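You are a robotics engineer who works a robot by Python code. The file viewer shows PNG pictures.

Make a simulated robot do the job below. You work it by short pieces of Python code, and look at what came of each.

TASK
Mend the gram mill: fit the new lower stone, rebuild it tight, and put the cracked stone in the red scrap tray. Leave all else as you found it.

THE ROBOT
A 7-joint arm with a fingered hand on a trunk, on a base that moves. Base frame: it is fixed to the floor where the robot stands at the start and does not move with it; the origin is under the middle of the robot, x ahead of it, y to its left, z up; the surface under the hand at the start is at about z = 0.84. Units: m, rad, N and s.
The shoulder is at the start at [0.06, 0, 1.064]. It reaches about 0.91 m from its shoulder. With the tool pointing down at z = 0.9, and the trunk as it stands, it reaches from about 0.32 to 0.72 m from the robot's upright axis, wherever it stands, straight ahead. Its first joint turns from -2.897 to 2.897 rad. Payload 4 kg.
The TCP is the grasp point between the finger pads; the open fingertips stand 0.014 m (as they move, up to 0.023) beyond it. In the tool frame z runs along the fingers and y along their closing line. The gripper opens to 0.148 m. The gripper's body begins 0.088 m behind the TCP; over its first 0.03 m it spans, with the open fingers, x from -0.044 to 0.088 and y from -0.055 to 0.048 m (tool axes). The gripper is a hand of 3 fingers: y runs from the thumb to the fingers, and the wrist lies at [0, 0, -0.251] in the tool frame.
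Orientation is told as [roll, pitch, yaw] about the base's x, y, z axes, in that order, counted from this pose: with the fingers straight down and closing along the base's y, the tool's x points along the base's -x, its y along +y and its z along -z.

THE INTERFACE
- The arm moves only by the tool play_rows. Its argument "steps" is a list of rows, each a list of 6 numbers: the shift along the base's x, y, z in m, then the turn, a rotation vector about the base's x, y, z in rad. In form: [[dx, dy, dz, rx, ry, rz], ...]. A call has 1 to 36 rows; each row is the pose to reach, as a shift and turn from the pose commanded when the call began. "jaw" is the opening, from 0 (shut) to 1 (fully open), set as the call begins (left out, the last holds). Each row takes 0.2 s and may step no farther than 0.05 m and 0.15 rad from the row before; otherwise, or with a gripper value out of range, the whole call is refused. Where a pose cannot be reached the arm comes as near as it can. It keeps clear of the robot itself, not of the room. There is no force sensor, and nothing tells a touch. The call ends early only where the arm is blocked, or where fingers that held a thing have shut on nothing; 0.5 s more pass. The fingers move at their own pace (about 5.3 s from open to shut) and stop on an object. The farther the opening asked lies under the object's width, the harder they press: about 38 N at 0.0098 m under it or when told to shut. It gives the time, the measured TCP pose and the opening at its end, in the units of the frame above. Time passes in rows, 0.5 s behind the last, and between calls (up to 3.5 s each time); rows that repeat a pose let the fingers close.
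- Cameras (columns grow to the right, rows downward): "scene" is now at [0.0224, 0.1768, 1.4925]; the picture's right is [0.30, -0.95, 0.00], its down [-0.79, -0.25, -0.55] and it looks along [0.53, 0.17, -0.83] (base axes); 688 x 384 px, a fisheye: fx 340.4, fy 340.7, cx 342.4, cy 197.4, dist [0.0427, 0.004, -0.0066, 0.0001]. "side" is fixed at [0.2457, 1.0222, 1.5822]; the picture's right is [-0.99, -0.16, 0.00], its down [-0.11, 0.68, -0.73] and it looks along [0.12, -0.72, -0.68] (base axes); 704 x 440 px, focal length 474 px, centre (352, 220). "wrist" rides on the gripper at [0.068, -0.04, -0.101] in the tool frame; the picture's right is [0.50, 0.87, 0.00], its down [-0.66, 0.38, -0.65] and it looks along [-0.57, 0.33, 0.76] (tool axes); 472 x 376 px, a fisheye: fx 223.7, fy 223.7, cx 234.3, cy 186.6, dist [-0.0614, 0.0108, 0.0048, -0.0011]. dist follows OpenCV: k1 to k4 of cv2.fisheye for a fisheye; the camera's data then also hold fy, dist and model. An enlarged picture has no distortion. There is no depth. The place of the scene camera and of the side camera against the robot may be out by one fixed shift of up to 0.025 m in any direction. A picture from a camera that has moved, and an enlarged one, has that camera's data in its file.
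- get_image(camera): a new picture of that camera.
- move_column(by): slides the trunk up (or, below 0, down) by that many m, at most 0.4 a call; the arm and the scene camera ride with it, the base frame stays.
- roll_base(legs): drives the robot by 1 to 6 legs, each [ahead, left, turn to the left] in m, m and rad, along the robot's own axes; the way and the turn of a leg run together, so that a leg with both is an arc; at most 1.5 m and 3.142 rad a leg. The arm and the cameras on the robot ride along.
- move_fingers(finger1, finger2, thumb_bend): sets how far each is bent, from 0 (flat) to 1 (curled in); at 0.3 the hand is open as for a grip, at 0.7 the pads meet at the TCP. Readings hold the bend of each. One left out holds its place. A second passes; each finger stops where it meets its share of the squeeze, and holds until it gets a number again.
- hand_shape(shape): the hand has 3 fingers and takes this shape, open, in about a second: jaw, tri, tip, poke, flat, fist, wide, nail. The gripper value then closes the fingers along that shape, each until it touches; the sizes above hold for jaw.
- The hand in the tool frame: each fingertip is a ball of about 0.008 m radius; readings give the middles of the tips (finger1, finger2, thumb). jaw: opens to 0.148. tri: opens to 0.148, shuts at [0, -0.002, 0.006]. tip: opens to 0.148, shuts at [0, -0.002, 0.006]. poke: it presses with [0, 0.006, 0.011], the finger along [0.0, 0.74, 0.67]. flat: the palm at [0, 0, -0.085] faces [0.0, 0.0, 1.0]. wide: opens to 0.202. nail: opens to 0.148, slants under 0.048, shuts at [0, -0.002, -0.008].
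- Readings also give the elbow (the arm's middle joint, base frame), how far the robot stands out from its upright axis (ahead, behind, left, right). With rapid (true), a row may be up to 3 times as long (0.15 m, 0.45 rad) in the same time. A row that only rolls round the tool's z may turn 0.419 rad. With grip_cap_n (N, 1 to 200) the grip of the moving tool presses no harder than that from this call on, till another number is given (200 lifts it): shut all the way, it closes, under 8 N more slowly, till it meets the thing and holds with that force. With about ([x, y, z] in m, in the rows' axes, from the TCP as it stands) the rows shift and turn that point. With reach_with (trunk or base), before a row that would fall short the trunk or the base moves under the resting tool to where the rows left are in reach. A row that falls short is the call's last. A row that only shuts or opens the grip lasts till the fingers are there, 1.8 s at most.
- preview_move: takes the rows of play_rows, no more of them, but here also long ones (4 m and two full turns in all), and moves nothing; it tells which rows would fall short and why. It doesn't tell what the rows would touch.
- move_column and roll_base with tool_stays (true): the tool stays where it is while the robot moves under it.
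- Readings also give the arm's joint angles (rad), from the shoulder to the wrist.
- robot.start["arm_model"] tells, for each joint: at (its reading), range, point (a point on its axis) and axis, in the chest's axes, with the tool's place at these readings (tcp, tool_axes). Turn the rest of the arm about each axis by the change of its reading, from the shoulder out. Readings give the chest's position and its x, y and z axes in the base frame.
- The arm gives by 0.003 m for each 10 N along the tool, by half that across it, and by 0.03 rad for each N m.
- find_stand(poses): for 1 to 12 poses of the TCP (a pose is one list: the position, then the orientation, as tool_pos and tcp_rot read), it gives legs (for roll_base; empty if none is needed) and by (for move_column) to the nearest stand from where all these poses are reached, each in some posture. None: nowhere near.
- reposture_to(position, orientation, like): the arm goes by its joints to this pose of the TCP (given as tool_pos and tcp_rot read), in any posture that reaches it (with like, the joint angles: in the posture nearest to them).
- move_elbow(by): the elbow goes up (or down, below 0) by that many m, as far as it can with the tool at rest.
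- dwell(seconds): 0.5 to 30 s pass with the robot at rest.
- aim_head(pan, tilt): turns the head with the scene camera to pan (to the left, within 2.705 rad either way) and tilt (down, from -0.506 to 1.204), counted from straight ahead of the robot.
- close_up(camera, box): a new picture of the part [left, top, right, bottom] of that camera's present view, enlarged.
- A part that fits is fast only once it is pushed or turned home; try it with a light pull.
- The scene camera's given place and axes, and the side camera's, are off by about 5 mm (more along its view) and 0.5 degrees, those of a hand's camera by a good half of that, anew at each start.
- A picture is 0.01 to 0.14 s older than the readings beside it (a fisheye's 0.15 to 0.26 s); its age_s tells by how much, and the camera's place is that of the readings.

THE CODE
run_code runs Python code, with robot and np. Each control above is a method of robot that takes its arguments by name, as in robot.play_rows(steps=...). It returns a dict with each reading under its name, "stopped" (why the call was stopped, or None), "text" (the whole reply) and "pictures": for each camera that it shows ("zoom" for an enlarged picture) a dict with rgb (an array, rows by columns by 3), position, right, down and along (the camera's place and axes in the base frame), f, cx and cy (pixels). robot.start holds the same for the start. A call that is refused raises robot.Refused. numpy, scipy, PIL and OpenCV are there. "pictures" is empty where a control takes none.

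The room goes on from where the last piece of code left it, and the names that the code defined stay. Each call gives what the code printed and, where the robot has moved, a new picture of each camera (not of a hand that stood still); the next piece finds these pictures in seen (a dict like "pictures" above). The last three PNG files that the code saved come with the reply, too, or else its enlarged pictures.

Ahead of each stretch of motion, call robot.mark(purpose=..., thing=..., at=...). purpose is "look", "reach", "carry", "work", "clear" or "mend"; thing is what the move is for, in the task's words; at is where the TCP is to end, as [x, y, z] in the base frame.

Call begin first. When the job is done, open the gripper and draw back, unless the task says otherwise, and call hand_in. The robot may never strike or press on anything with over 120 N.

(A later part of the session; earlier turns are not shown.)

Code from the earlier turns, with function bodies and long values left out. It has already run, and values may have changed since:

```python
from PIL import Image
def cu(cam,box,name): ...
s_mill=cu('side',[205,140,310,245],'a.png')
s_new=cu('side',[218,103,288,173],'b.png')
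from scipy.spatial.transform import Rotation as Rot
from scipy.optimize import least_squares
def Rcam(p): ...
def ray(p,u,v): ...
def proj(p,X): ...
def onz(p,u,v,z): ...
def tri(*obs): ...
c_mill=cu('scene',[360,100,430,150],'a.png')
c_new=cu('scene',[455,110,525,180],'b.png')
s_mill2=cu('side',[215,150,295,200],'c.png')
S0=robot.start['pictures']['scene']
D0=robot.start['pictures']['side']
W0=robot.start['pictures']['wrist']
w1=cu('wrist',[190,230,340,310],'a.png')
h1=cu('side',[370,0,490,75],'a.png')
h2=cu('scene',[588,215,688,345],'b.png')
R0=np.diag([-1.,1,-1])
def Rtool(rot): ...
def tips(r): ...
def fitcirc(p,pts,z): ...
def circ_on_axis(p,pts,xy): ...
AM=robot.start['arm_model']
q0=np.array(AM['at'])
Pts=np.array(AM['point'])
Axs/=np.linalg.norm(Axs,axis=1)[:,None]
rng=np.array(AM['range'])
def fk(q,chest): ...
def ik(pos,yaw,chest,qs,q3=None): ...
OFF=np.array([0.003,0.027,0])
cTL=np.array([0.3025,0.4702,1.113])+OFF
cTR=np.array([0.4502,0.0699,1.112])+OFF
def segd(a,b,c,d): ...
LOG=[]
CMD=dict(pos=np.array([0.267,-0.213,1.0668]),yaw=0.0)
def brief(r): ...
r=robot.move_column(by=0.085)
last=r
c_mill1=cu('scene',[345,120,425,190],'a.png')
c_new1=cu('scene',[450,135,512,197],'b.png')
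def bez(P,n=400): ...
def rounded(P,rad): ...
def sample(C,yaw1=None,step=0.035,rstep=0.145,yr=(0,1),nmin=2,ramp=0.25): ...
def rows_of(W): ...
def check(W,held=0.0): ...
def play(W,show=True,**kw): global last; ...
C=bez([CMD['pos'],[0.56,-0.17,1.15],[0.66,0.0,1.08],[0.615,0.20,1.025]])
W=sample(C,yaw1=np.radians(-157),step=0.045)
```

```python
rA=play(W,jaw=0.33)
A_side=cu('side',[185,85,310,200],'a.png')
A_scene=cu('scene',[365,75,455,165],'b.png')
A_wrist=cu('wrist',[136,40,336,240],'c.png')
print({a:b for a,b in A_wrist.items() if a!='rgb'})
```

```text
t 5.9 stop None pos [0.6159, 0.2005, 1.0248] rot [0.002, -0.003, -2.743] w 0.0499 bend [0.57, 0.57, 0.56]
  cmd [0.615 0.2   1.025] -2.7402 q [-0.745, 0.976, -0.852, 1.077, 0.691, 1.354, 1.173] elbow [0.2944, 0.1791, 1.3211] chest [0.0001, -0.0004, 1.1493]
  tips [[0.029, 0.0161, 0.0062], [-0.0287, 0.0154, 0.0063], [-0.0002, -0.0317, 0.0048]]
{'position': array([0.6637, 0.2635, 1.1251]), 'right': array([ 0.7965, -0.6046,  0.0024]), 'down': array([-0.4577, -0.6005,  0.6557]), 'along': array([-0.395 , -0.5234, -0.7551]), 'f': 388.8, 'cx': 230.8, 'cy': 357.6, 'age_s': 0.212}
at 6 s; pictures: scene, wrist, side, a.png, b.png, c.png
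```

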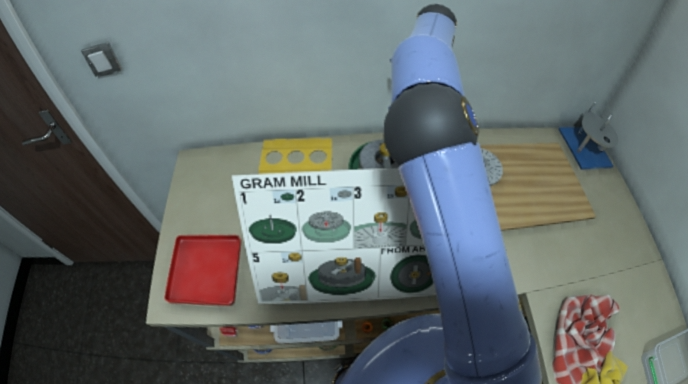

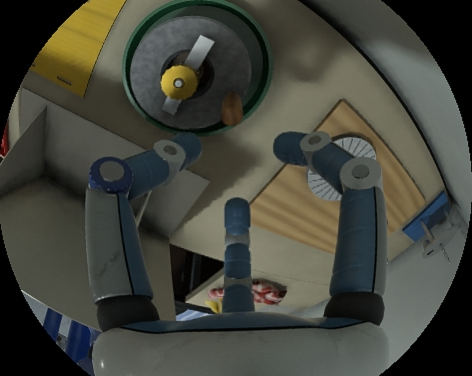

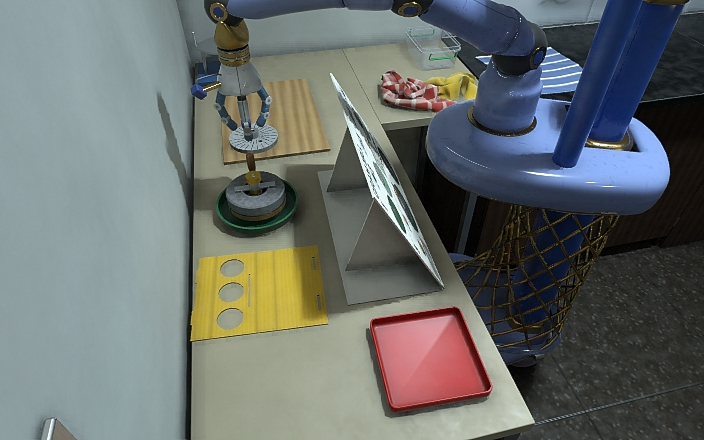

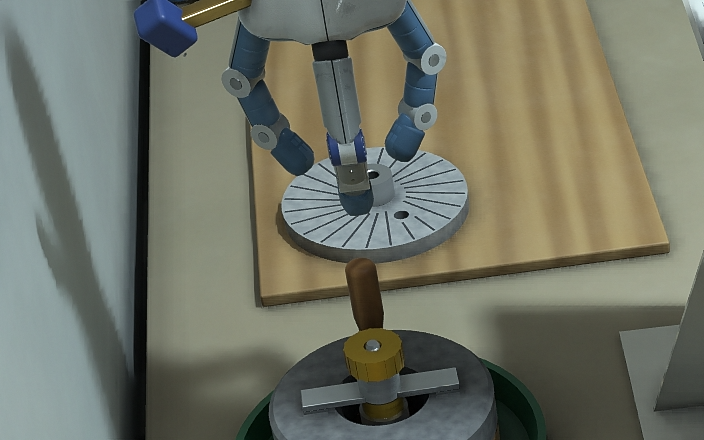

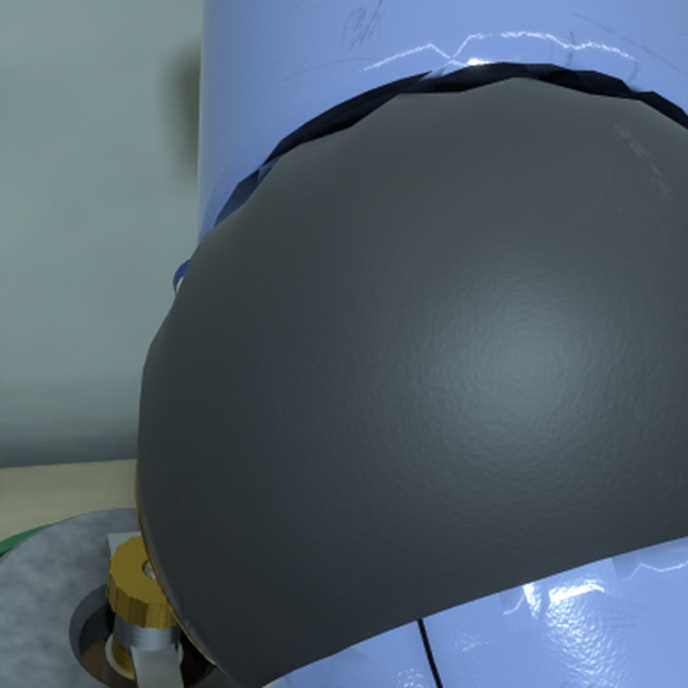

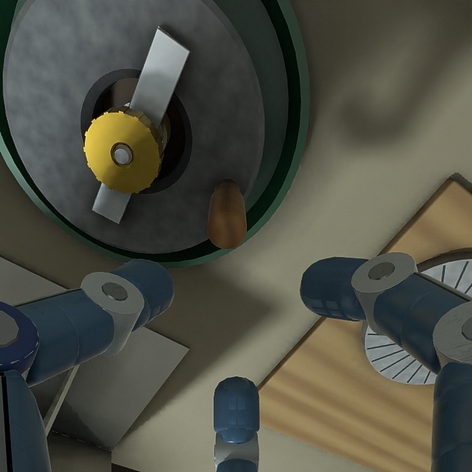

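```python
from PIL import ImageDraw
def circ3(c,r,n=72,Rm=np.eye(3)):
    a=np.linspace(0,2*np.pi,n); return np.array(c)+np.c_[r*np.cos(a),r*np.sin(a),0*a]@Rm.T
def ball(p,c,r):
    d=np.array(c)-p['position']; d/=np.linalg.norm(d); e1=np.cross(d,[0.3,0.2,1]); e1/=np.linalg.norm(e1); e2=np.cross(d,e1)
    return circ3(c,r,Rm=np.c_[e1,e2,d])
def show(p,name,curves=(),pts=(),sc=2,dots=True):
    im=Image.fromarray(p['rgb']); im=im.resize((im.width*sc,im.height*sc),Image.BICUBIC); d=ImageDraw.Draw(im)
    for c in curves:
        uv=proj(p,c)*sc
        for u,v in uv: d.ellipse([u-.6,v-.6,u+.6,v+.6],fill=(255,0,0))
    for X in pts:
        u,v=proj(p,X)[0]*sc; d.line([u-6,v,u+6,v],fill=(255,0,255)); d.line([u,v-6,u,v+6],fill=(255,0,255))
    im.save(name)
def shifted(p,off):
    q=dict(p); q['position']=np.array(p['position'])+off; return q
def ctips(r=None):
    r=r or last
    return CMD['pos']+np.array(r['fingertips'])@Rtool([0,0,CMD['yaw']]).T
A_s2=cu('side',[205,88,285,158],'a.png')
A_w2=cu('wrist',[150,55,210,115],'a.png')
TA=ctips()
show(shifted(A_s2,OFF),'a.png',[ball(A_s2,t,0.008) for t in TA],TA)
show(A_wrist,'b.png',[ball(A_wrist,t,0.008) for t in TA],TA)
show(A_w2,'c.png')
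print({a:b for a,b in A_w2.items() if a!='rgb'})
print(onz(A_wrist,122,155,0.945))
for p,pos,yaw in [(W0,np.array([0.267,-0.213,1.0668]),0),(A_wrist,CMD['pos'],CMD['yaw'])]:
    Rt=Rtool([0,0,yaw]); print(Rt.T@(p['position']-pos)); print(Rcam(p)@Rt)
print(fk(np.array(last['joint angles']),np.array([0,0,1.149]))[1:])
```

```text
{'position': array([0.6637, 0.2635, 1.1251]), 'right': array([ 0.7965, -0.6046,  0.0024]), 'down': array([-0.4577, -0.6005,  0.6557]), 'along': array([-0.395 , -0.5234, -0.7551]), 'f': 1174.8, 'cx': 580.1, 'cy': 865.6, 'age_s': 0.212}
[0.6014 0.2567 0.945 ]
[ 0.0695 -0.0411 -0.0996]
[[ 0.4986  0.8669 -0.001 ]
 [-0.6565  0.3768 -0.6535]
 [-0.5661  0.3265  0.757 ]]
[ 0.0696 -0.0394 -0.1001]
[[ 0.4969  0.8678 -0.0024]
 [-0.6559  0.3739 -0.6557]
 [-0.5681  0.3275  0.7551]]
(array([0.6155, 0.2007, 1.0252]), array([[ 0.9221,  0.387 ,  0.0003],
       [ 0.387 , -0.9221, -0.0012],
       [-0.0002,  0.0012, -1.    ]]))
at 6 s; pictures: a.png, b.png, c.png
```

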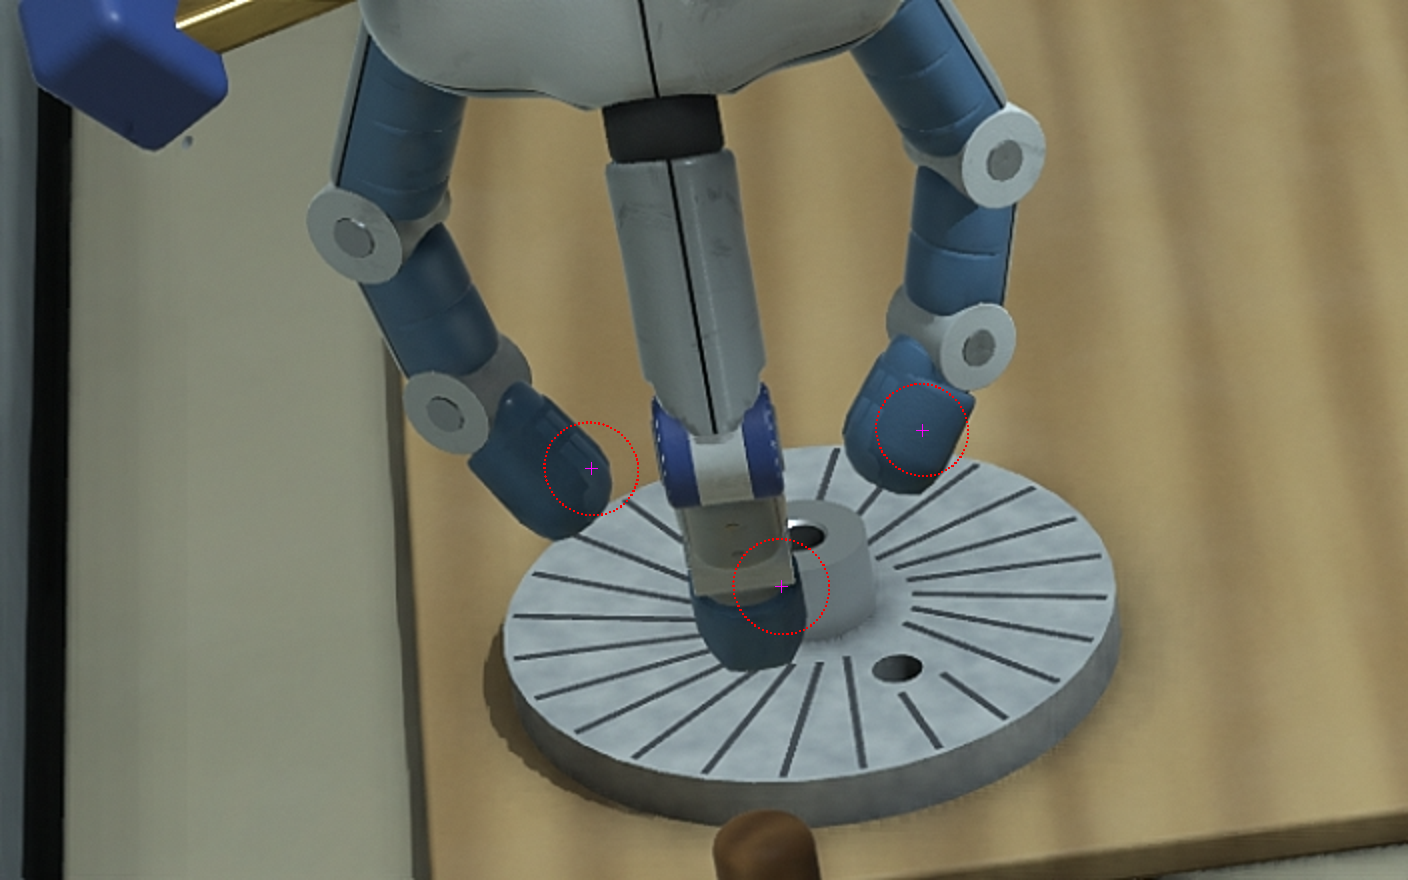

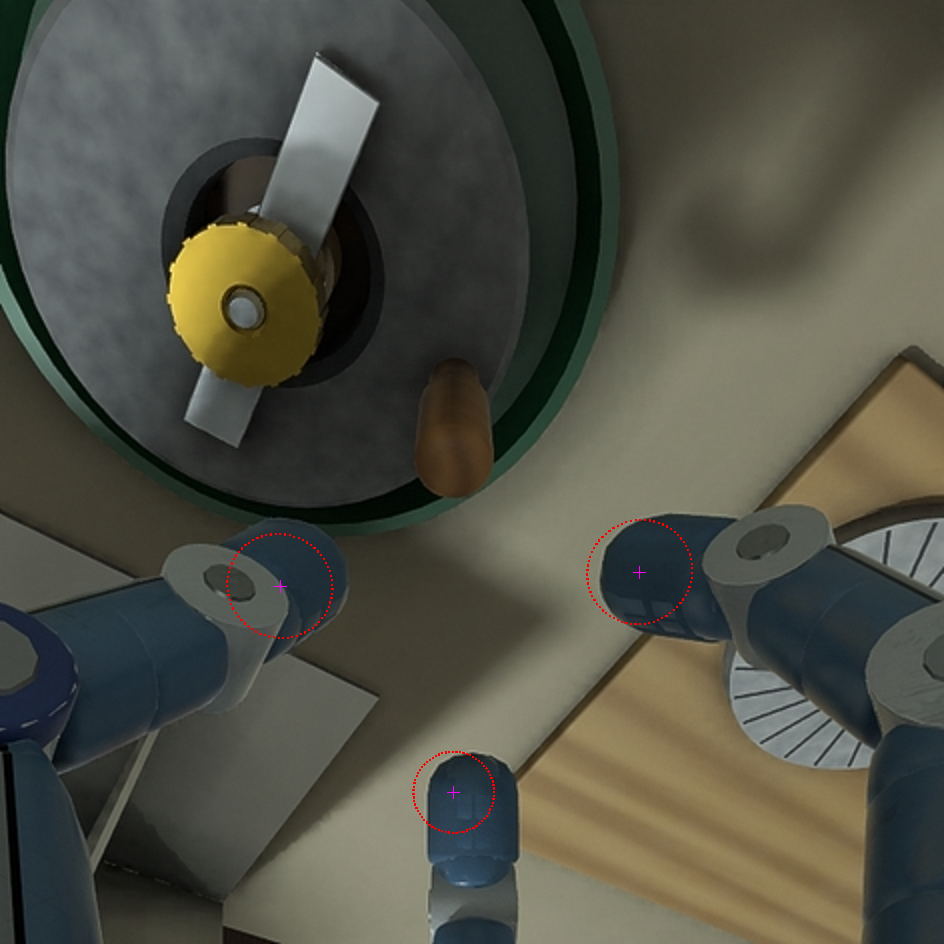

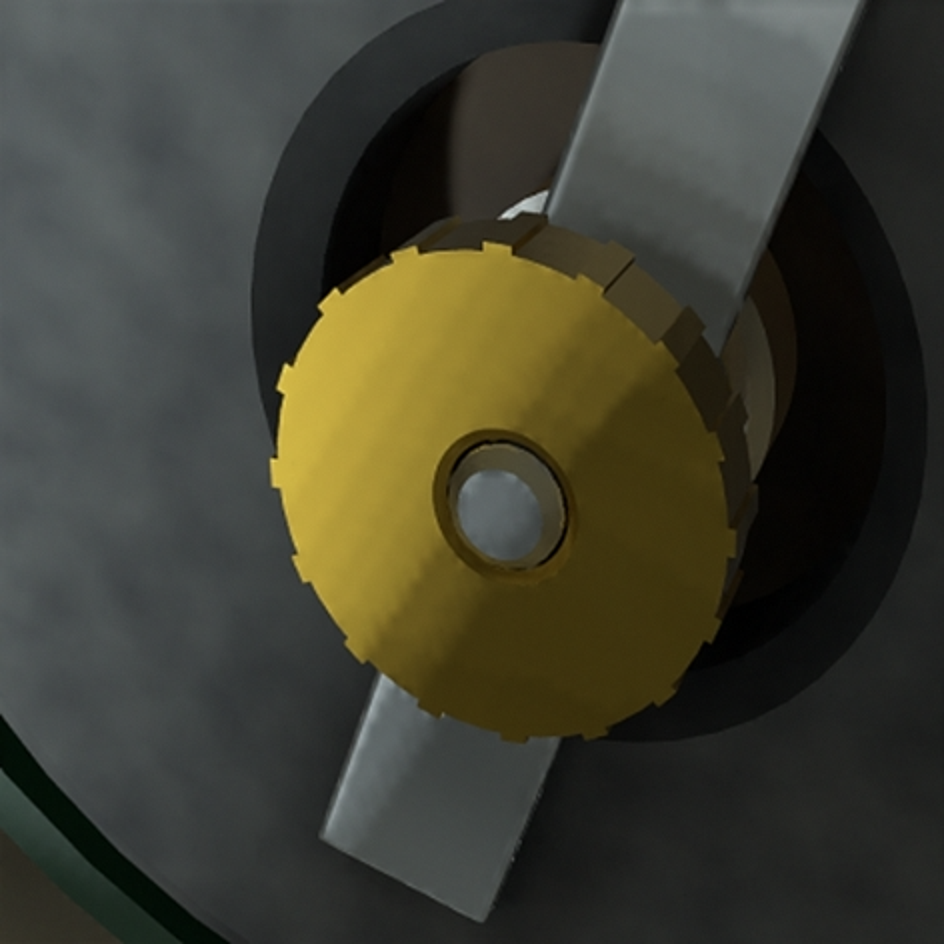

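```python
AW=rA['pictures']['wrist']
OBS=[]  # cam, pic, name or known point, u, v, sigma(px)
def ob(cam,p,X,u,v,s=1.5): OBS.append((cam,p,X,u,v,s))
ob('scene',c_mill,'sp',298,333); ob('side',s_mill2,'sp',333,217); ob('scene',c_mill1,'sp',349,295.5); ob('wrist',A_w2,'sp',249.7,257.7,2.5); ob('wrist',w1,'sp',375.5,287)
ob('scene',c_mill,'nut',298,338); ob('side',s_mill2,'nut',334,223); ob('scene',c_mill1,'nut',349,300); ob('wrist',A_w2,'nut',252.5,253.2,2.5)
ob('side',s_mill2,'b1',169,326,2); ob('wrist',A_wrist,'b1',189.5,51,1)
ob('side',s_mill2,'b2',172,362,2); ob('wrist',A_wrist,'b2',159,27.5,1); ob('scene',c_mill1,'b2',298,263,2)
ob('side',s_mill2,'b3',524,275,2); ob('wrist',A_wrist,'b3',119,223.5,1)
ob('side',s_mill2,'b4',531,310,2); ob('wrist',A_wrist,'b4',92,210.5,1)
ob('side',s_new,'board',169,376,3); ob('wrist',A_wrist,'board',451,177.5,1.5); ob('scene',c_new1,'board',20,210,3)
ob('scene',c_new,'hub',351,318); ob('side',s_new,'hub',349,173.5); ob('scene',c_new1,'hub',346,316); ob('wrist',w1,'hub',106,209,2)
ob('scene',c_new1,'h1',264.5,391); ob('side',s_new,'h1',398.5,239.5); ob('scene',c_new,'h1',264,401,2)
ob('scene',c_new1,'h2',391.5,308); ob('side',s_new,'h2',312,179,2); ob('wrist',w1,'h2',79,198,1.5)
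ob('side',s_mill,'board2',658,35,3); ob('wrist',w1,'board2',228,66,2); ob('scene',S0,'board2',482,214,1)
ob('scene',S0,'cTL',218,143,1); ob('side',D0,'cTL',374,196,1.5); ob('scene',c_new,'cTR',277,268,3); ob('scene',c_new1,'cTR',229,361,3); ob('side',D0,'cTR',331,73,1)
ob('side',A_s2,'dip1',222,206); ob('wrist',A_wrist,'dip1',381.5,270.5)
ob('side',A_s2,'pip1',177,118.5); ob('wrist',AW,'pip1',360.5,173,1)
ob('scene',c_mill1,'hbase',496,362,3); ob('wrist',A_wrist,'hbase',227.5,194,3)
ob('scene',c_mill1,'htop',520,256,2); ob('wrist',A_wrist,'htop',227.5,229,1.5); ob('side',s_mill2,'htop',306,52,3)
for i,(a,b) in enumerate([((281,244.5),(327.5,285.5)),((446.5,222.5),(236.5,398.5)),((375,310),(145.5,287.5))]):
    ob('side',A_s2,TA[i],*a,3); ob('wrist',A_wrist,TA[i],*b,3)
T0=np.array([0.267,-0.213,1.0668])+np.array(robot.start['fingertips'])@R0.T
ob('side',h1,T0[1],141,273,3); ob('scene',h2,T0[1],116,164,3); ob('side',h1,T0[0],469,296,3); ob('scene',h2,T0[0],190,466,4); ob('side',h1,T0[2],319,174,3)
CAL={c:np.zeros(6) for c in ('scene','side','wrist')}
def cal(cam,p,e=None):
    e=CAL[cam] if e is None else e
    q=dict(p); Rm=Rcam(p); q['position']=np.array(p['position'])+(Rm.T@e[:3] if cam=='wrist' else e[:3])
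    Rn=Rot.from_rotvec(e[3:]).as_matrix()@Rm; q['right'],q['down'],q['along']=Rn
    return q
PT={}
def bundle(verbose=True):
    names=sorted({o[2] for o in OBS if isinstance(o[2],str)})
    X0=[tri(*[(cal(c,p),u,v) for c,p,X,u,v,s in OBS if isinstance(X,str) and X==n])[0] for n in names]
    def f(x):
        E=dict(scene=x[0:6],side=x[6:12],wrist=x[12:18]); sh=x[18:21]; P=dict(zip(names,x[21:].reshape(-1,3)))
        res=[(proj(cal(c,p,E[c]),P[X] if isinstance(X,str) else X)[0]-[u,v])/s for c,p,X,u,v,s in OBS]
        pr=[(E['scene'][:3]-sh)/0.005,E['scene'][3:]/0.007,(E['side'][:3]-sh)/0.005,E['side'][3:]/0.007,E['wrist'][:3]/0.002,E['wrist'][3:]/0.004,sh/0.015]
        return np.concatenate(res+pr)
    s=least_squares(f,np.r_[CAL['scene'],CAL['side'],CAL['wrist'],0,0,0,np.ravel(X0)],loss='soft_l1',x_scale=0.003)
    x=s.x; CAL.update(scene=x[0:6],side=x[6:12],wrist=x[12:18]); PT.update(zip(names,x[21:].reshape(-1,3)))
    sd=np.sqrt(np.diag(np.linalg.inv(s.jac.T@s.jac)))
    if verbose:
        print(CAL,x[18:21])
        for i,n in enumerate(names): print(n,PT[n],sd[21+3*i:24+3*i])
        rr=f(x)[:2*len(OBS)].reshape(-1,2)
        print('big',[(o[0],o[2],e.round(1)) for o,e in zip(OBS,rr) if np.abs(e).max()>1.5])
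bundle()
Rt=Rtool([0,0,CMD['yaw']])
for n in ('dip1','pip1'):
    v=Rt.T@(PT[n]-CMD['pos']); print(n,'radial',v[:2]@[0.866,0.5],'side',v[:2]@[0.5,-0.866],'z',v[2])
print('handle',PT['htop']-PT['nut'],np.linalg.norm((PT['htop']-PT['nut'])[:2]))
```

```text
Traceback (most recent call last):
  File "code12", line 2, in <module>
    AW=rA['pictures']['wrist']
       ~~~~~~~~~~~~~~^^^^^^^^^
KeyError: 'wrist'
at 6 s; pictures: none, as the robot has not moved
```

```python
def gi(cam): return robot.get_image(camera=cam)['pictures'][cam]
AW=gi('wrist')
OBS=[]
def ob(cam,p,X,u,v,s=1.5): OBS.append((cam,p,X,u,v,s))
ob('scene',c_mill,'sp',298,333); ob('side',s_mill2,'sp',333,217); ob('scene',c_mill1,'sp',349,295.5); ob('wrist',A_w2,'sp',249.7,257.7,2.5); ob('wrist',w1,'sp',375.5,287)
ob('scene',c_mill,'nut',298,338); ob('side',s_mill2,'nut',334,223); ob('scene',c_mill1,'nut',349,300); ob('wrist',A_w2,'nut',252.5,253.2,2.5)
ob('side',s_mill2,'b1',169,326,2); ob('wrist',A_wrist,'b1',189.5,51,1)
ob('side',s_mill2,'b2',172,362,2); ob('wrist',A_wrist,'b2',159,27.5,1); ob('scene',c_mill1,'b2',298,263,2)
ob('side',s_mill2,'b3',524,275,2); ob('wrist',A_wrist,'b3',119,223.5,1)
ob('side',s_mill2,'b4',531,310,2); ob('wrist',A_wrist,'b4',92,210.5,1)
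ob('side',s_new,'board',169,376,3); ob('wrist',A_wrist,'board',451,177.5,1.5); ob('scene',c_new1,'board',20,210,3)
ob('scene',c_new,'hub',351,318); ob('side',s_new,'hub',349,173.5); ob('scene',c_new1,'hub',346,316); ob('wrist',w1,'hub',106,209,2)
ob('scene',c_new1,'h1',264.5,391); ob('side',s_new,'h1',398.5,239.5); ob('scene',c_new,'h1',264,401,2)
ob('scene',c_new1,'h2',391.5,308); ob('side',s_new,'h2',312,179,2); ob('wrist',w1,'h2',79,198,1.5)
ob('side',s_mill,'board2',658,35,3); ob('wrist',w1,'board2',228,66,2); ob('scene',S0,'board2',482,214,1)
ob('scene',S0,'cTL',218,143,1); ob('side',D0,'cTL',374,196,1.5); ob('scene',c_new,'cTR',277,268,3); ob('scene',c_new1,'cTR',229,361,3); ob('side',D0,'cTR',331,73,1)
ob('side',A_s2,'dip1',222,206); ob('wrist',A_wrist,'dip1',381.5,270.5)
ob('side',A_s2,'pip1',177,118.5); ob('wrist',AW,'pip1',360.5,173,1)
ob('scene',c_mill1,'hbase',496,362,3); ob('wrist',A_wrist,'hbase',227.5,194,3)
ob('scene',c_mill1,'htop',520,256,2); ob('wrist',A_wrist,'htop',227.5,229,1.5); ob('side',s_mill2,'htop',306,52,3)
for i,(a,b) in enumerate([((281,244.5),(327.5,285.5)),((446.5,222.5),(236.5,398.5)),((375,310),(145.5,287.5))]):
    ob('side',A_s2,TA[i],*a,3); ob('wrist',A_wrist,TA[i],*b,3)
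T0=np.array([0.267,-0.213,1.0668])+np.array(robot.start['fingertips'])@R0.T
ob('side',h1,T0[1],141,273,3); ob('scene',h2,T0[1],116,164,3); ob('side',h1,T0[0],469,296,3); ob('scene',h2,T0[0],190,466,4); ob('side',h1,T0[2],319,174,3)
CAL={c:np.zeros(6) for c in ('scene','side','wrist')}
def cal(cam,p,e=None):
    e=CAL[cam] if e is None else e
    q=dict(p); Rm=Rcam(p); q['position']=np.array(p['position'])+(Rm.T@e[:3] if cam=='wrist' else e[:3])
    Rn=Rot.from_rotvec(e[3:]).as_matrix()@Rm; q['right'],q['down'],q['along']=Rn
    return q
PT={}
def bundle(verbose=True):
    names=sorted({o[2] for o in OBS if isinstance(o[2],str)})
    X0=[tri(*[(cal(c,p),u,v) for c,p,X,u,v,s in OBS if isinstance(X,str) and X==n])[0] for n in names]
    def f(x):
        E=dict(scene=x[0:6],side=x[6:12],wrist=x[12:18]); sh=x[18:21]; P=dict(zip(names,x[21:].reshape(-1,3)))
        res=[(proj(cal(c,p,E[c]),P[X] if isinstance(X,str) else X)[0]-[u,v])/s for c,p,X,u,v,s in OBS]
        pr=[(E['scene'][:3]-sh)/0.005,E['scene'][3:]/0.007,(E['side'][:3]-sh)/0.005,E['side'][3:]/0.007,E['wrist'][:3]/0.002,E['wrist'][3:]/0.004,sh/0.015]
        return np.concatenate(res+pr)
    s=least_squares(f,np.r_[CAL['scene'],CAL['side'],CAL['wrist'],0,0,0,np.ravel(X0)],loss='soft_l1',x_scale=0.003,max_nfev=40)
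    x=s.x; CAL.update(scene=x[0:6],side=x[6:12],wrist=x[12:18]); PT.update(zip(names,x[21:].reshape(-1,3)))
    sd=np.sqrt(np.diag(np.linalg.inv(s.jac.T@s.jac)))
    if verbose:
        print(CAL,x[18:21])
        for i,n in enumerate(names): print(n,PT[n],sd[21+3*i:24+3*i])
        rr=f(x)[:2*len(OBS)].reshape(-1,2)
        print('big',[(o[0],o[2],e.round(1)) for o,e in zip(OBS,rr) if np.abs(e).max()>1.5])
bundle()
Rt=Rtool([0,0,CMD['yaw']])
for n in ('dip1','pip1'):
    v=Rt.T@(PT[n]-CMD['pos']); print(n,'radial',v[:2]@[0.866,0.5],'side',v[:2]@[0.5,-0.866],'z',v[2])
print('handle',PT['htop']-PT['nut'],np.linalg.norm((PT['htop']-PT['nut'])[:2]))
```

```text
{'scene': array([ 0.0117,  0.0084, -0.0172, -0.0012,  0.0097,  0.0016]), 'side': array([ 0.0079,  0.007 , -0.0135, -0.0029, -0.0007, -0.0042]), 'wrist': array([-0.0024,  0.0007,  0.001 ,  0.0007, -0.002 , -0.0003])} [ 0.0092  0.0073 -0.0147]
b1 [0.6412 0.2661 0.9089] [0.0007 0.0009 0.0012]
b2 [0.6358 0.2799 0.9088] [0.0007 0.0009 0.0012]
b3 [0.5589 0.2324 0.9089] [0.0007 0.0009 0.0011]
b4 [0.553  0.2465 0.9096] [0.0007 0.0009 0.0011]
board [0.7329 0.1104 0.8523] [0.0023 0.0025 0.0026]
board2 [0.4789 0.0033 0.8499] [0.0017 0.0016 0.002 ]
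cTL [0.3087 0.4791 1.1032] [0.0023 0.0023 0.0026]
cTR [0.4532 0.084  1.1044] [0.0021 0.0014 0.0022]
dip1 [0.6628 0.2025 1.0361] [0.0007 0.0013 0.0013]
h1 [0.6643 0.0181 0.864 ] [0.0012 0.001  0.0014]
h2 [ 0.7148 -0.0204  0.8647] [0.0014 0.0011 0.0015]
hbase [0.6164 0.207  0.904 ] [0.0014 0.0011 0.0021]
htop [0.6175 0.2074 0.954 ] [0.0007 0.0009 0.0011]
hub [ 0.6893 -0.0008  0.8823] [0.0012 0.0009 0.0013]
nut [0.597  0.2565 0.9391] [0.0006 0.0008 0.001 ]
pip1 [0.6721 0.2023 1.0684] [0.001  0.0023 0.0017]
sp [0.597  0.2565 0.9411] [0.0006 0.0008 0.001 ]
big [('wrist', 'board', array([2.8, 0.1])), ('scene', 'board', array([-1.5,  0.7])), ('side', array([0.6024, 0.2291, 1.0202]), array([ 0.4, -1.9]))]
dip1 radial 0.047154758786148124 side 0.008329218867989367 z -0.011133342848923533
pip1 radial 0.0564013925578916 side 0.0092672119035382 z -0.043427078704160404
handle [ 0.0205 -0.0491  0.0149] 0.05315496058572796
at 6 s; pictures: none, as the robot has not moved
```

```python
MX=np.array([0.597,0.2565])
YA,YB=np.radians(-194.3),np.radians(-120.3)
robot.mark(purpose='reach',thing='brass nut of the gram mill',at=[*MX,0.939])
C=rounded([CMD['pos'],[*MX,1.012],[*MX,0.939]],0.028)
W=sample(C,yaw1=YA,step=0.02,yr=(0,0.6)); check(W)
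r=play(W,jaw=0.29)
B_w=cu('wrist',[176,110,296,230],'a.png'); B_s=cu('side',[212,140,292,210],'b.png'); TB=ctips()
nutc=[circ3(PT['nut'],0.0168),circ3(PT['nut']-[0,0,0.013],0.0168)]
show(cal('wrist',B_w),'a.png',nutc+[ball(B_w,t,0.008) for t in TB],[PT['sp']])
show(cal('side',B_s),'b.png',nutc+[ball(B_s,t,0.008) for t in TB],[PT['sp']])
Rt=Rtool([0,0,CMD['yaw']]); print(Rt.T@(B_w['position']-CMD['pos'])); print(Rcam(B_w)@Rt)
```

```text
rows 8 forearm axis to card 0.124 tool axis to card 0.188 ik err 0.0 q end [-0.87  1.13 -0.9   1.13  0.85  1.24  1.84]
t 7.9 stop None pos [0.5976, 0.2576, 0.9392] rot [0.004, 0.005, 2.891] w 0.0424 bend [0.59, 0.59, 0.58]
  cmd [0.597  0.2565 0.939 ] -3.3912 q [-0.86, 1.121, -0.871, 1.124, 0.819, 1.225, 1.859] elbow [0.2843, 0.217, 1.2715] chest [-0.0002, -0.0003, 1.1493]
  tips [[0.0249, 0.0146, 0.0059], [-0.0246, 0.0152, 0.006], [0.0005, -0.0299, 0.0065]]
[ 0.0691 -0.0412 -0.1002]
[[ 0.4998  0.8662 -0.0016]
 [-0.6576  0.3782 -0.6516]
 [-0.5638  0.3268  0.7586]]
at 8 s; pictures: scene, wrist, side, a.png, b.png
```

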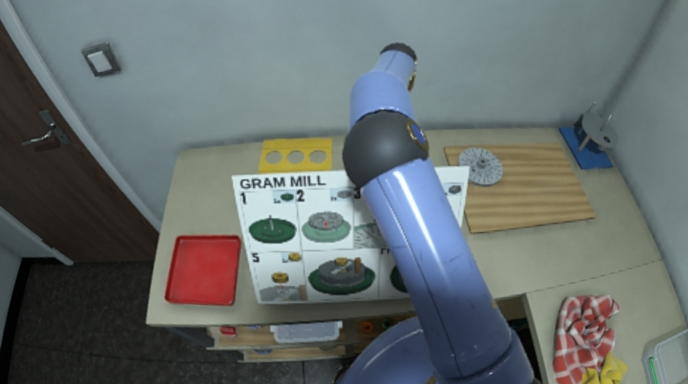

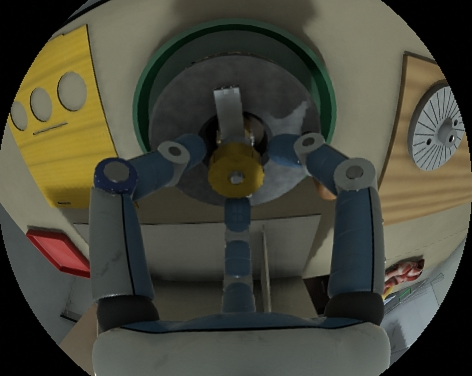

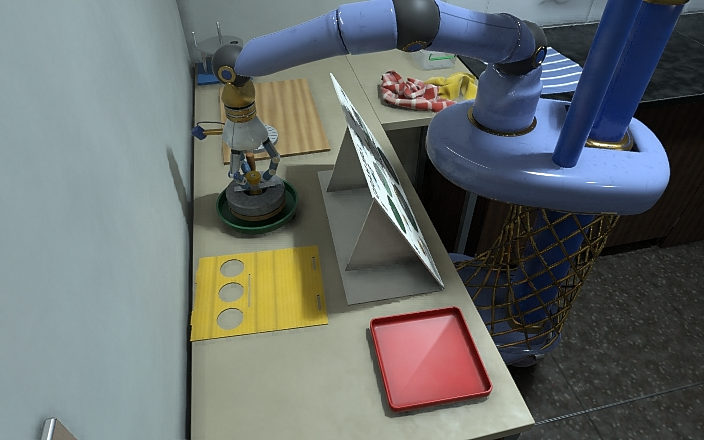

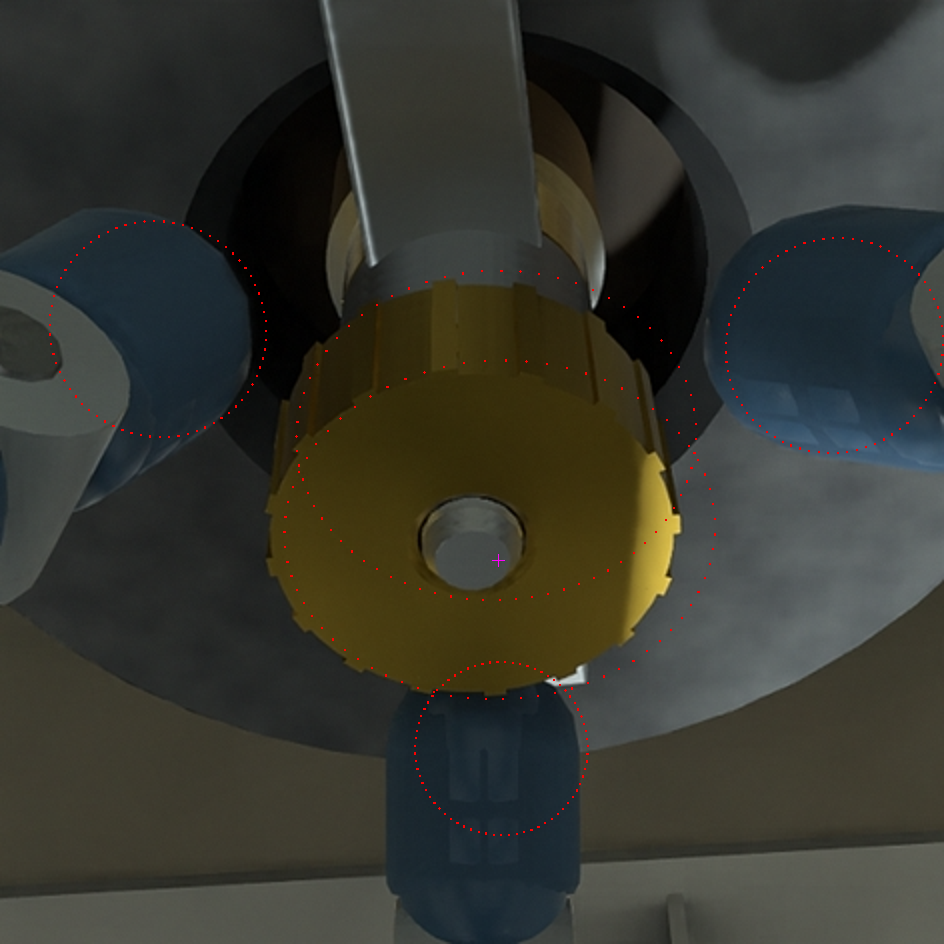

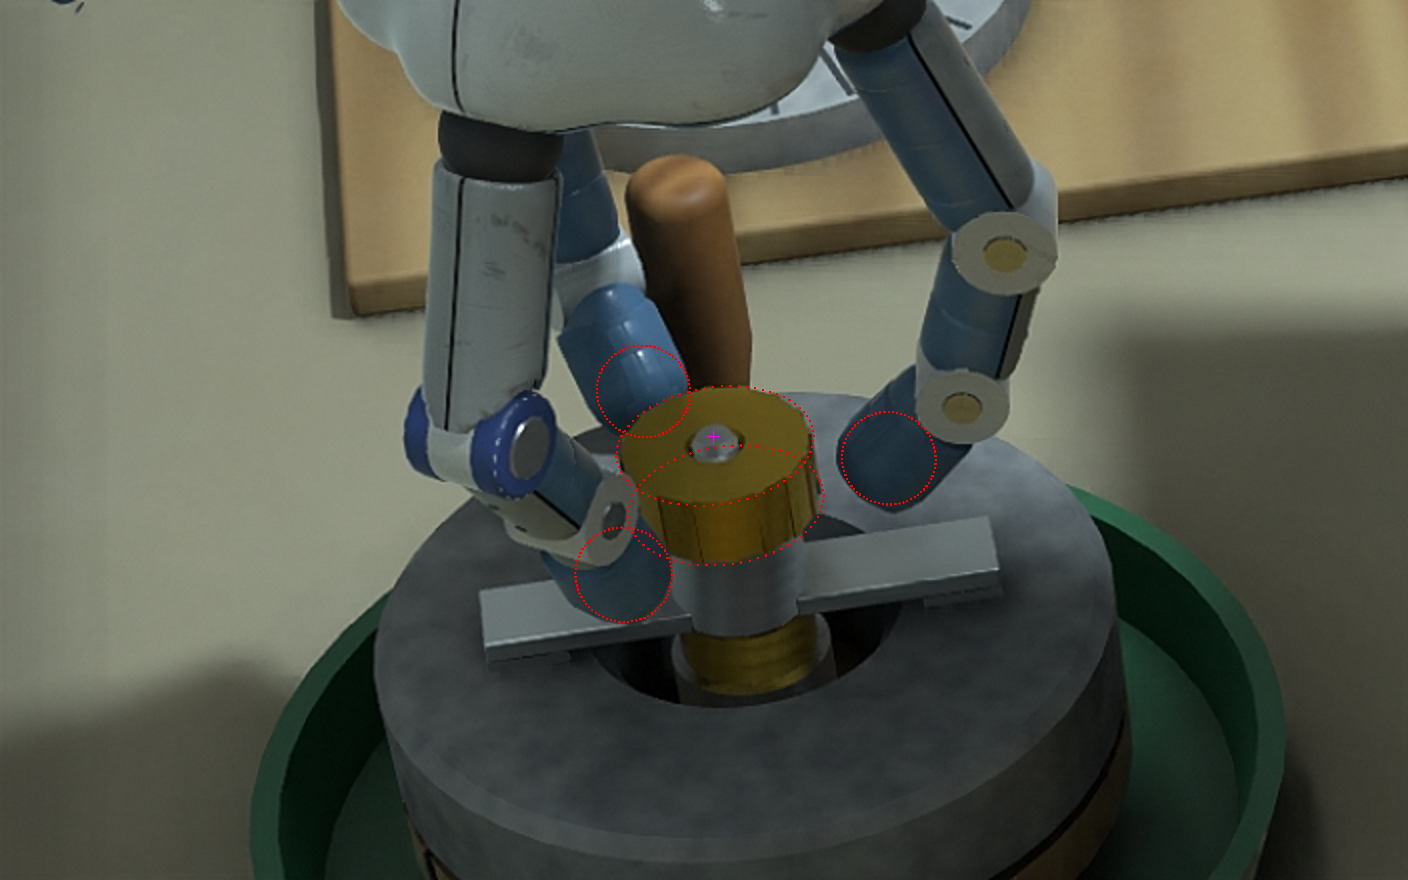

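```python
MNT_P=np.array([0.0685,-0.0398,-0.1005]); MNT_R=Rot.from_matrix(np.array([[0.5,0.866,0],[-0.6567,0.379,-0.652],[-0.565,0.326,0.758]])).as_matrix()
def wp(p,pos=None,yaw=None):
    pos=CMD['pos'] if pos is None else np.array(pos); yaw=CMD['yaw'] if yaw is None else yaw
    Rt=Rtool([0,0,yaw]); p.setdefault('rep',(np.array(p['position']),Rcam(p)))
    p['position']=pos+Rt@MNT_P; p['right'],p['down'],p['along']=MNT_R@Rt.T; p['cmd']=(pos.copy(),yaw); return p
for p in (W0,w1): wp(p,[0.267,-0.213,1.0668],0)
for p in (AW,A_wrist,A_w2): wp(p,[0.615,0.2,1.025],np.radians(-157))
wp(B_w)
ob('wrist',B_w,'sp',236.2,280.5,2); ob('wrist',B_w,'nut',236.2,271,2.5)
ob('wrist',B_w,TB[0],409,166,4); ob('wrist',B_w,TB[1],241.5,377,4); ob('wrist',B_w,TB[2],69,162,4)
ob('side',B_s,TB[1],444.5,229.5,3); ob('side',B_s,TB[2],311,286,3);  ob('side',B_s,TB[0],319,193,3)
ob('wrist',B_w,'b3',292.5,342,2)
B_w3=wp(cu('wrist',[395,45,472,175],'c.png'))
bundle()
show(cal('wrist',B_w),'a.png',[circ3(PT['nut'],0.016),circ3(PT['nut']-[0,0,0.012],0.016)]+[ball(B_w,t,0.008) for t in TB],[PT['sp']])
show(cal('wrist',B_w3),'c.png',[],[PT[n] for n in ('hub','h1','h2','board')])
```

```text
{'scene': array([ 0.0114,  0.0077, -0.0169, -0.0013,  0.0112,  0.0022]), 'side': array([ 0.0076,  0.0071, -0.0132, -0.0027, -0.0007, -0.0031]), 'wrist': array([-0.0016, -0.0002,  0.0014,  0.0022, -0.0001,  0.0004])} [ 0.009   0.007  -0.0144]
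b1 [0.6406 0.2669 0.9092] [0.0005 0.0006 0.0009]
b2 [0.6353 0.2806 0.9091] [0.0005 0.0005 0.0009]
b3 [0.5585 0.2331 0.9094] [0.0005 0.0005 0.0008]
b4 [0.5526 0.247  0.9097] [0.0006 0.0006 0.0009]
board [0.7324 0.112  0.8526] [0.0025 0.0029 0.0027]
board2 [0.4786 0.0039 0.8502] [0.0016 0.0016 0.0019]
cTL [0.3082 0.4794 1.1034] [0.0022 0.0022 0.0025]
cTR [0.4532 0.0842 1.1044] [0.0021 0.0012 0.0022]
dip1 [0.6625 0.2033 1.0363] [0.0004 0.001  0.0011]
h1 [0.664  0.0189 0.8642] [0.0011 0.0009 0.0013]
h2 [ 0.7144 -0.0194  0.865 ] [0.0013 0.001  0.0014]
hbase [0.6162 0.2078 0.904 ] [0.0014 0.0009 0.002 ]
htop [0.6172 0.2081 0.9541] [0.0006 0.0006 0.0009]
hub [0.689  0.0001 0.8825] [0.0011 0.0008 0.0012]
nut [0.5966 0.2571 0.9393] [0.0004 0.0004 0.0006]
pip1 [0.6717 0.2035 1.0687] [0.0007 0.0019 0.0015]
sp [0.5965 0.2571 0.9413] [0.0004 0.0004 0.0006]
big [('wrist', 'board', array([3.3, 0.4])), ('scene', 'board', array([-2.1,  0.5])), ('side', array([0.6024, 0.2291, 1.0202]), array([ 0.3, -2.1]))]
at 8 s; pictures: a.png, c.png
```

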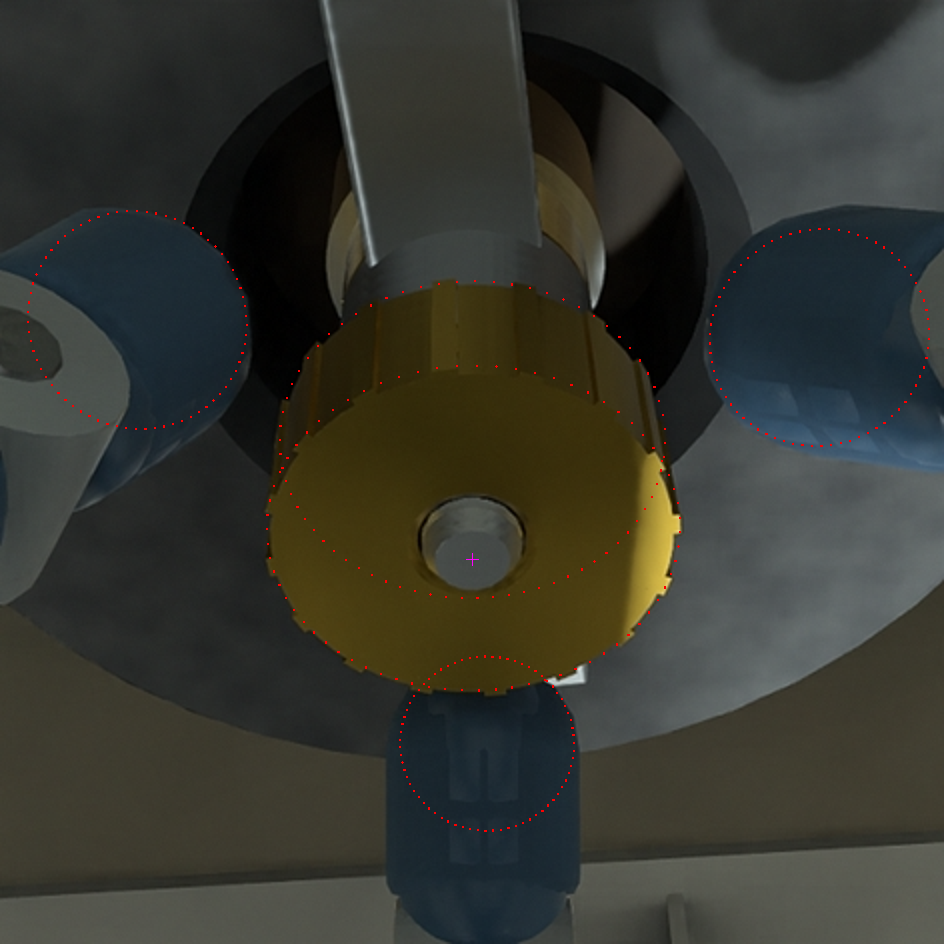

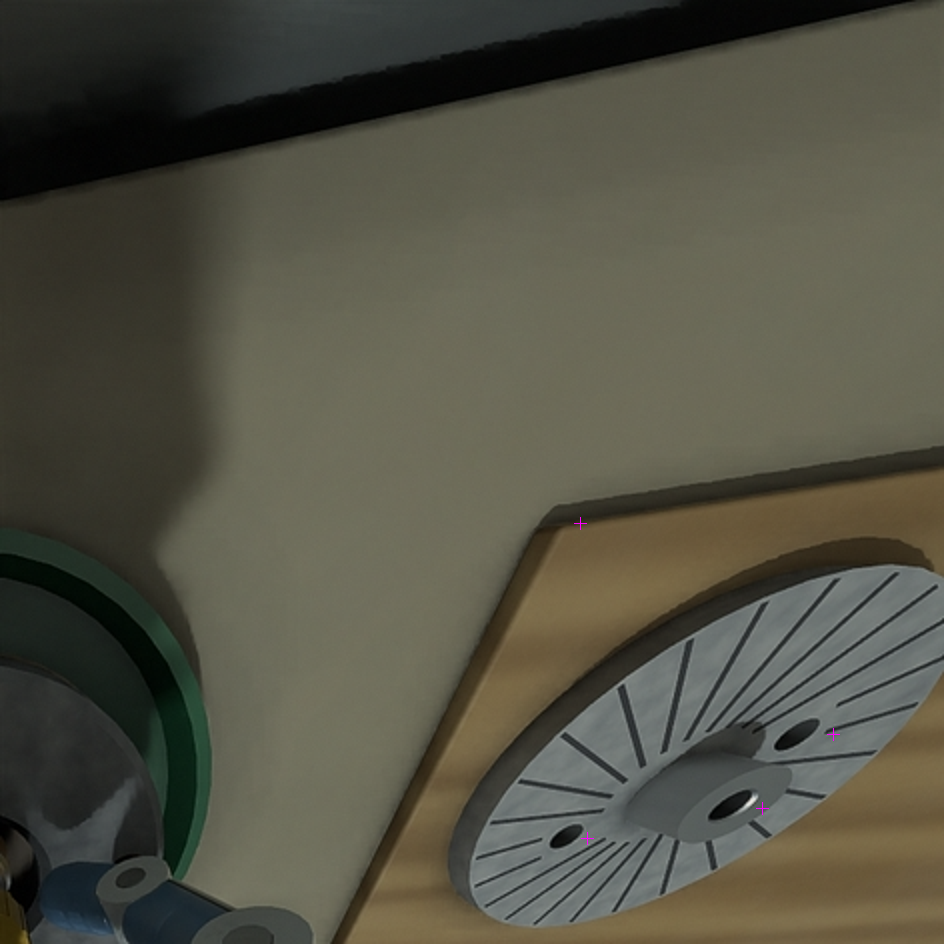

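```python
print({a:b for a,b in B_w3.items() if a not in('rgb','rep')})
ob('wrist',B_w3,'hub',366.5,403); ob('wrist',B_w3,'h1',283.3,418.2); ob('wrist',B_w3,'h2',398.5,367.5); ob('wrist',B_w3,'board',276.5,262.5,3)
CAL={c:np.r_[v[:6],0.] for c,v in CAL.items()}
def cal(cam,p,e=None):
    e=CAL[cam] if e is None else e
    q=dict(p); Rm=Rcam(p); q['position']=np.array(p['position'])+(Rm.T@e[:3] if cam=='wrist' else e[:3])
    Rn=Rot.from_rotvec(e[3:6]).as_matrix()@Rm; q['right'],q['down'],q['along']=Rn
    q['f']=p['f']*(1+e[6]); q['fy']=p.get('fy',p['f'])*(1+e[6])
    return q
def bundle(verbose=True,fs=0.015):
    names=sorted({o[2] for o in OBS if isinstance(o[2],str)})
    X0=[tri(*[(cal(c,p),u,v) for c,p,X,u,v,s in OBS if isinstance(X,str) and X==n])[0] for n in names]
    def f(x):
        E=dict(scene=x[0:7],side=x[7:14],wrist=x[14:21]); sh=x[21:24]; P=dict(zip(names,x[24:].reshape(-1,3)))
        cache={}
        def g(c,p):
            if id(p) not in cache: cache[id(p)]=cal(c,p,E[c])
            return cache[id(p)]
        res=[(proj(g(c,p),P[X] if isinstance(X,str) else X)[0]-[u,v])/s for c,p,X,u,v,s in OBS]
        pr=[(E['scene'][:3]-sh)/0.005,E['scene'][3:6]/0.007,(E['side'][:3]-sh)/0.005,E['side'][3:6]/0.007,E['wrist'][:3]/0.002,E['wrist'][3:6]/0.004,sh/0.015,x[[6,13,20]]/fs]
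        return np.concatenate(res+pr)
    s=least_squares(f,np.r_[CAL['scene'],CAL['side'],CAL['wrist'],0,0,0,np.ravel(X0)],loss='soft_l1',x_scale=0.003,max_nfev=40)
    x=s.x; CAL.update(scene=x[0:7],side=x[7:14],wrist=x[14:21]); PT.update(zip(names,x[24:].reshape(-1,3)))
    sd=np.sqrt(np.diag(np.linalg.inv(s.jac.T@s.jac)))
    if verbose:
        print('cost',s.cost,CAL,x[21:24],'sd f',sd[[6,13,20]])
        for i,n in enumerate(names): print(n,PT[n],sd[24+3*i:27+3*i])
        rr=f(x)[:2*len(OBS)].reshape(-1,2)
        print('big',[(o[0],o[2],e.round(1)) for o,e in zip(OBS,rr) if np.abs(e).max()>1.5])
bundle()
```

```text
{'position': array([0.6732, 0.2781, 1.0395]), 'right': array([ 0.2705, -0.9627, -0.    ]), 'down': array([-0.7298, -0.2051,  0.6521]), 'along': array([-0.6278, -0.1764, -0.7581]), 'f': 227.0, 'cx': -15.1, 'cy': 486.8, 'age_s': 0.215, 'cmd': (array([0.597 , 0.2565, 0.939 ]), -3.3911747366249827)}
cost 24.15790321909781 {'scene': array([ 0.0072,  0.0109, -0.0044,  0.0011,  0.0053, -0.0034,  0.0292]), 'side': array([ 0.0074,  0.0069,  0.0019,  0.0078, -0.002 ,  0.0014,  0.0032]), 'wrist': array([-0.0028,  0.0001, -0.0004,  0.001 , -0.0069, -0.0012,  0.005 ])} [ 0.007   0.0084 -0.0011] sd f [0.0085 0.0067 0.0062]
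b1 [0.6409 0.2673 0.9085] [0.0005 0.0006 0.001 ]
b2 [0.6356 0.2809 0.9085] [0.0005 0.0006 0.0009]
b3 [0.5583 0.233  0.909 ] [0.0006 0.0005 0.0009]
b4 [0.5525 0.2468 0.9091] [0.0006 0.0007 0.0009]
board [0.7329 0.112  0.8495] [0.0012 0.0015 0.002 ]
board2 [0.4779 0.0063 0.8497] [0.0019 0.0018 0.002 ]
cTL [0.3086 0.4771 1.1079] [0.0021 0.0022 0.0025]
cTR [0.4525 0.0866 1.1067] [0.002  0.0015 0.0022]
dip1 [0.6627 0.2039 1.0369] [0.0005 0.0011 0.0012]
h1 [0.6632 0.0217 0.8629] [0.0008 0.001  0.0012]
h2 [ 0.7136 -0.0166  0.8627] [0.0009 0.001  0.0013]
hbase [0.6164 0.2084 0.9036] [0.0015 0.001  0.0021]
htop [0.6173 0.2085 0.9538] [0.0006 0.0006 0.0009]
hub [0.6884 0.0026 0.8806] [0.0008 0.0009 0.0011]
nut [0.5966 0.2573 0.9393] [0.0004 0.0005 0.0007]
pip1 [0.6717 0.2046 1.07  ] [0.0008 0.0022 0.0018]
sp [0.5965 0.2574 0.9414] [0.0004 0.0004 0.0006]
big [('scene', 'board2', array([1.1, 1.7])), ('side', array([0.6024, 0.2291, 1.0202]), array([ 0.6, -1.6])), ('wrist', array([0.5694, 0.2478, 0.933 ]), array([ 0.7, -1.6]))]
at 8 s; pictures: none, as the robot has not moved
```

```python
MX=np.array([0.5966,0.2573])
robot.mark(purpose='work',thing='brass nut: grip and unscrew',at=[*MX,0.939])
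r=play([[*MX,0.939,YA]]*3,jaw=0.0,grip_cap_n=30)
def gripc(r=None):
    r=r or last; P=np.array(r['fingertips']); A=np.c_[2*P[:,:2],np.ones(3)]; s=np.linalg.solve(A,(P[:,:2]**2).sum(1))
    return s[:2],np.sqrt(s[2]+s[0]**2+s[1]**2),P[:,2]
print(gripc())
def look(wbox=[176,110,296,230],sbox=[212,140,292,210]):
    w=wp(cu('wrist',wbox,'a.png')); s=cu('side',sbox,'b.png'); return w,s
def nutcurves(c): c=np.array(c); return [circ3(c,0.016),circ3(c-[0,0,0.012],0.016)]
w,s=look(); G0=(w,s); T=ctips()
show(cal('wrist',w),'a.png',nutcurves(PT['nut'])+[ball(w,t,0.008) for t in T],[PT['sp']])
show(cal('side',s),'b.png',nutcurves(PT['nut'])+[ball(s,t,0.008) for t in T],[PT['sp']])
```

```text
t 9.5 stop None pos [0.5975, 0.2576, 0.939] rot [0.002, 0.005, 2.89] w 0.027 bend [0.65, 0.64, 0.62]
  cmd [0.5966 0.2573 0.939 ] -3.3912 q [-0.862, 1.119, -0.871, 1.131, 0.819, 1.223, 1.859] elbow [0.2862, 0.2203, 1.2765] chest [0.0012, 0.0004, 1.149]
  tips [[0.015, 0.0099, 0.0044], [-0.0169, 0.0106, 0.005], [-0.0001, -0.0206, 0.006]]
(array([-0.0012, -0.0011]), np.float64(0.019562508563937642), array([0.0044, 0.005 , 0.006 ]))
at 10 s; pictures: scene, wrist, side, a.png, b.png
```

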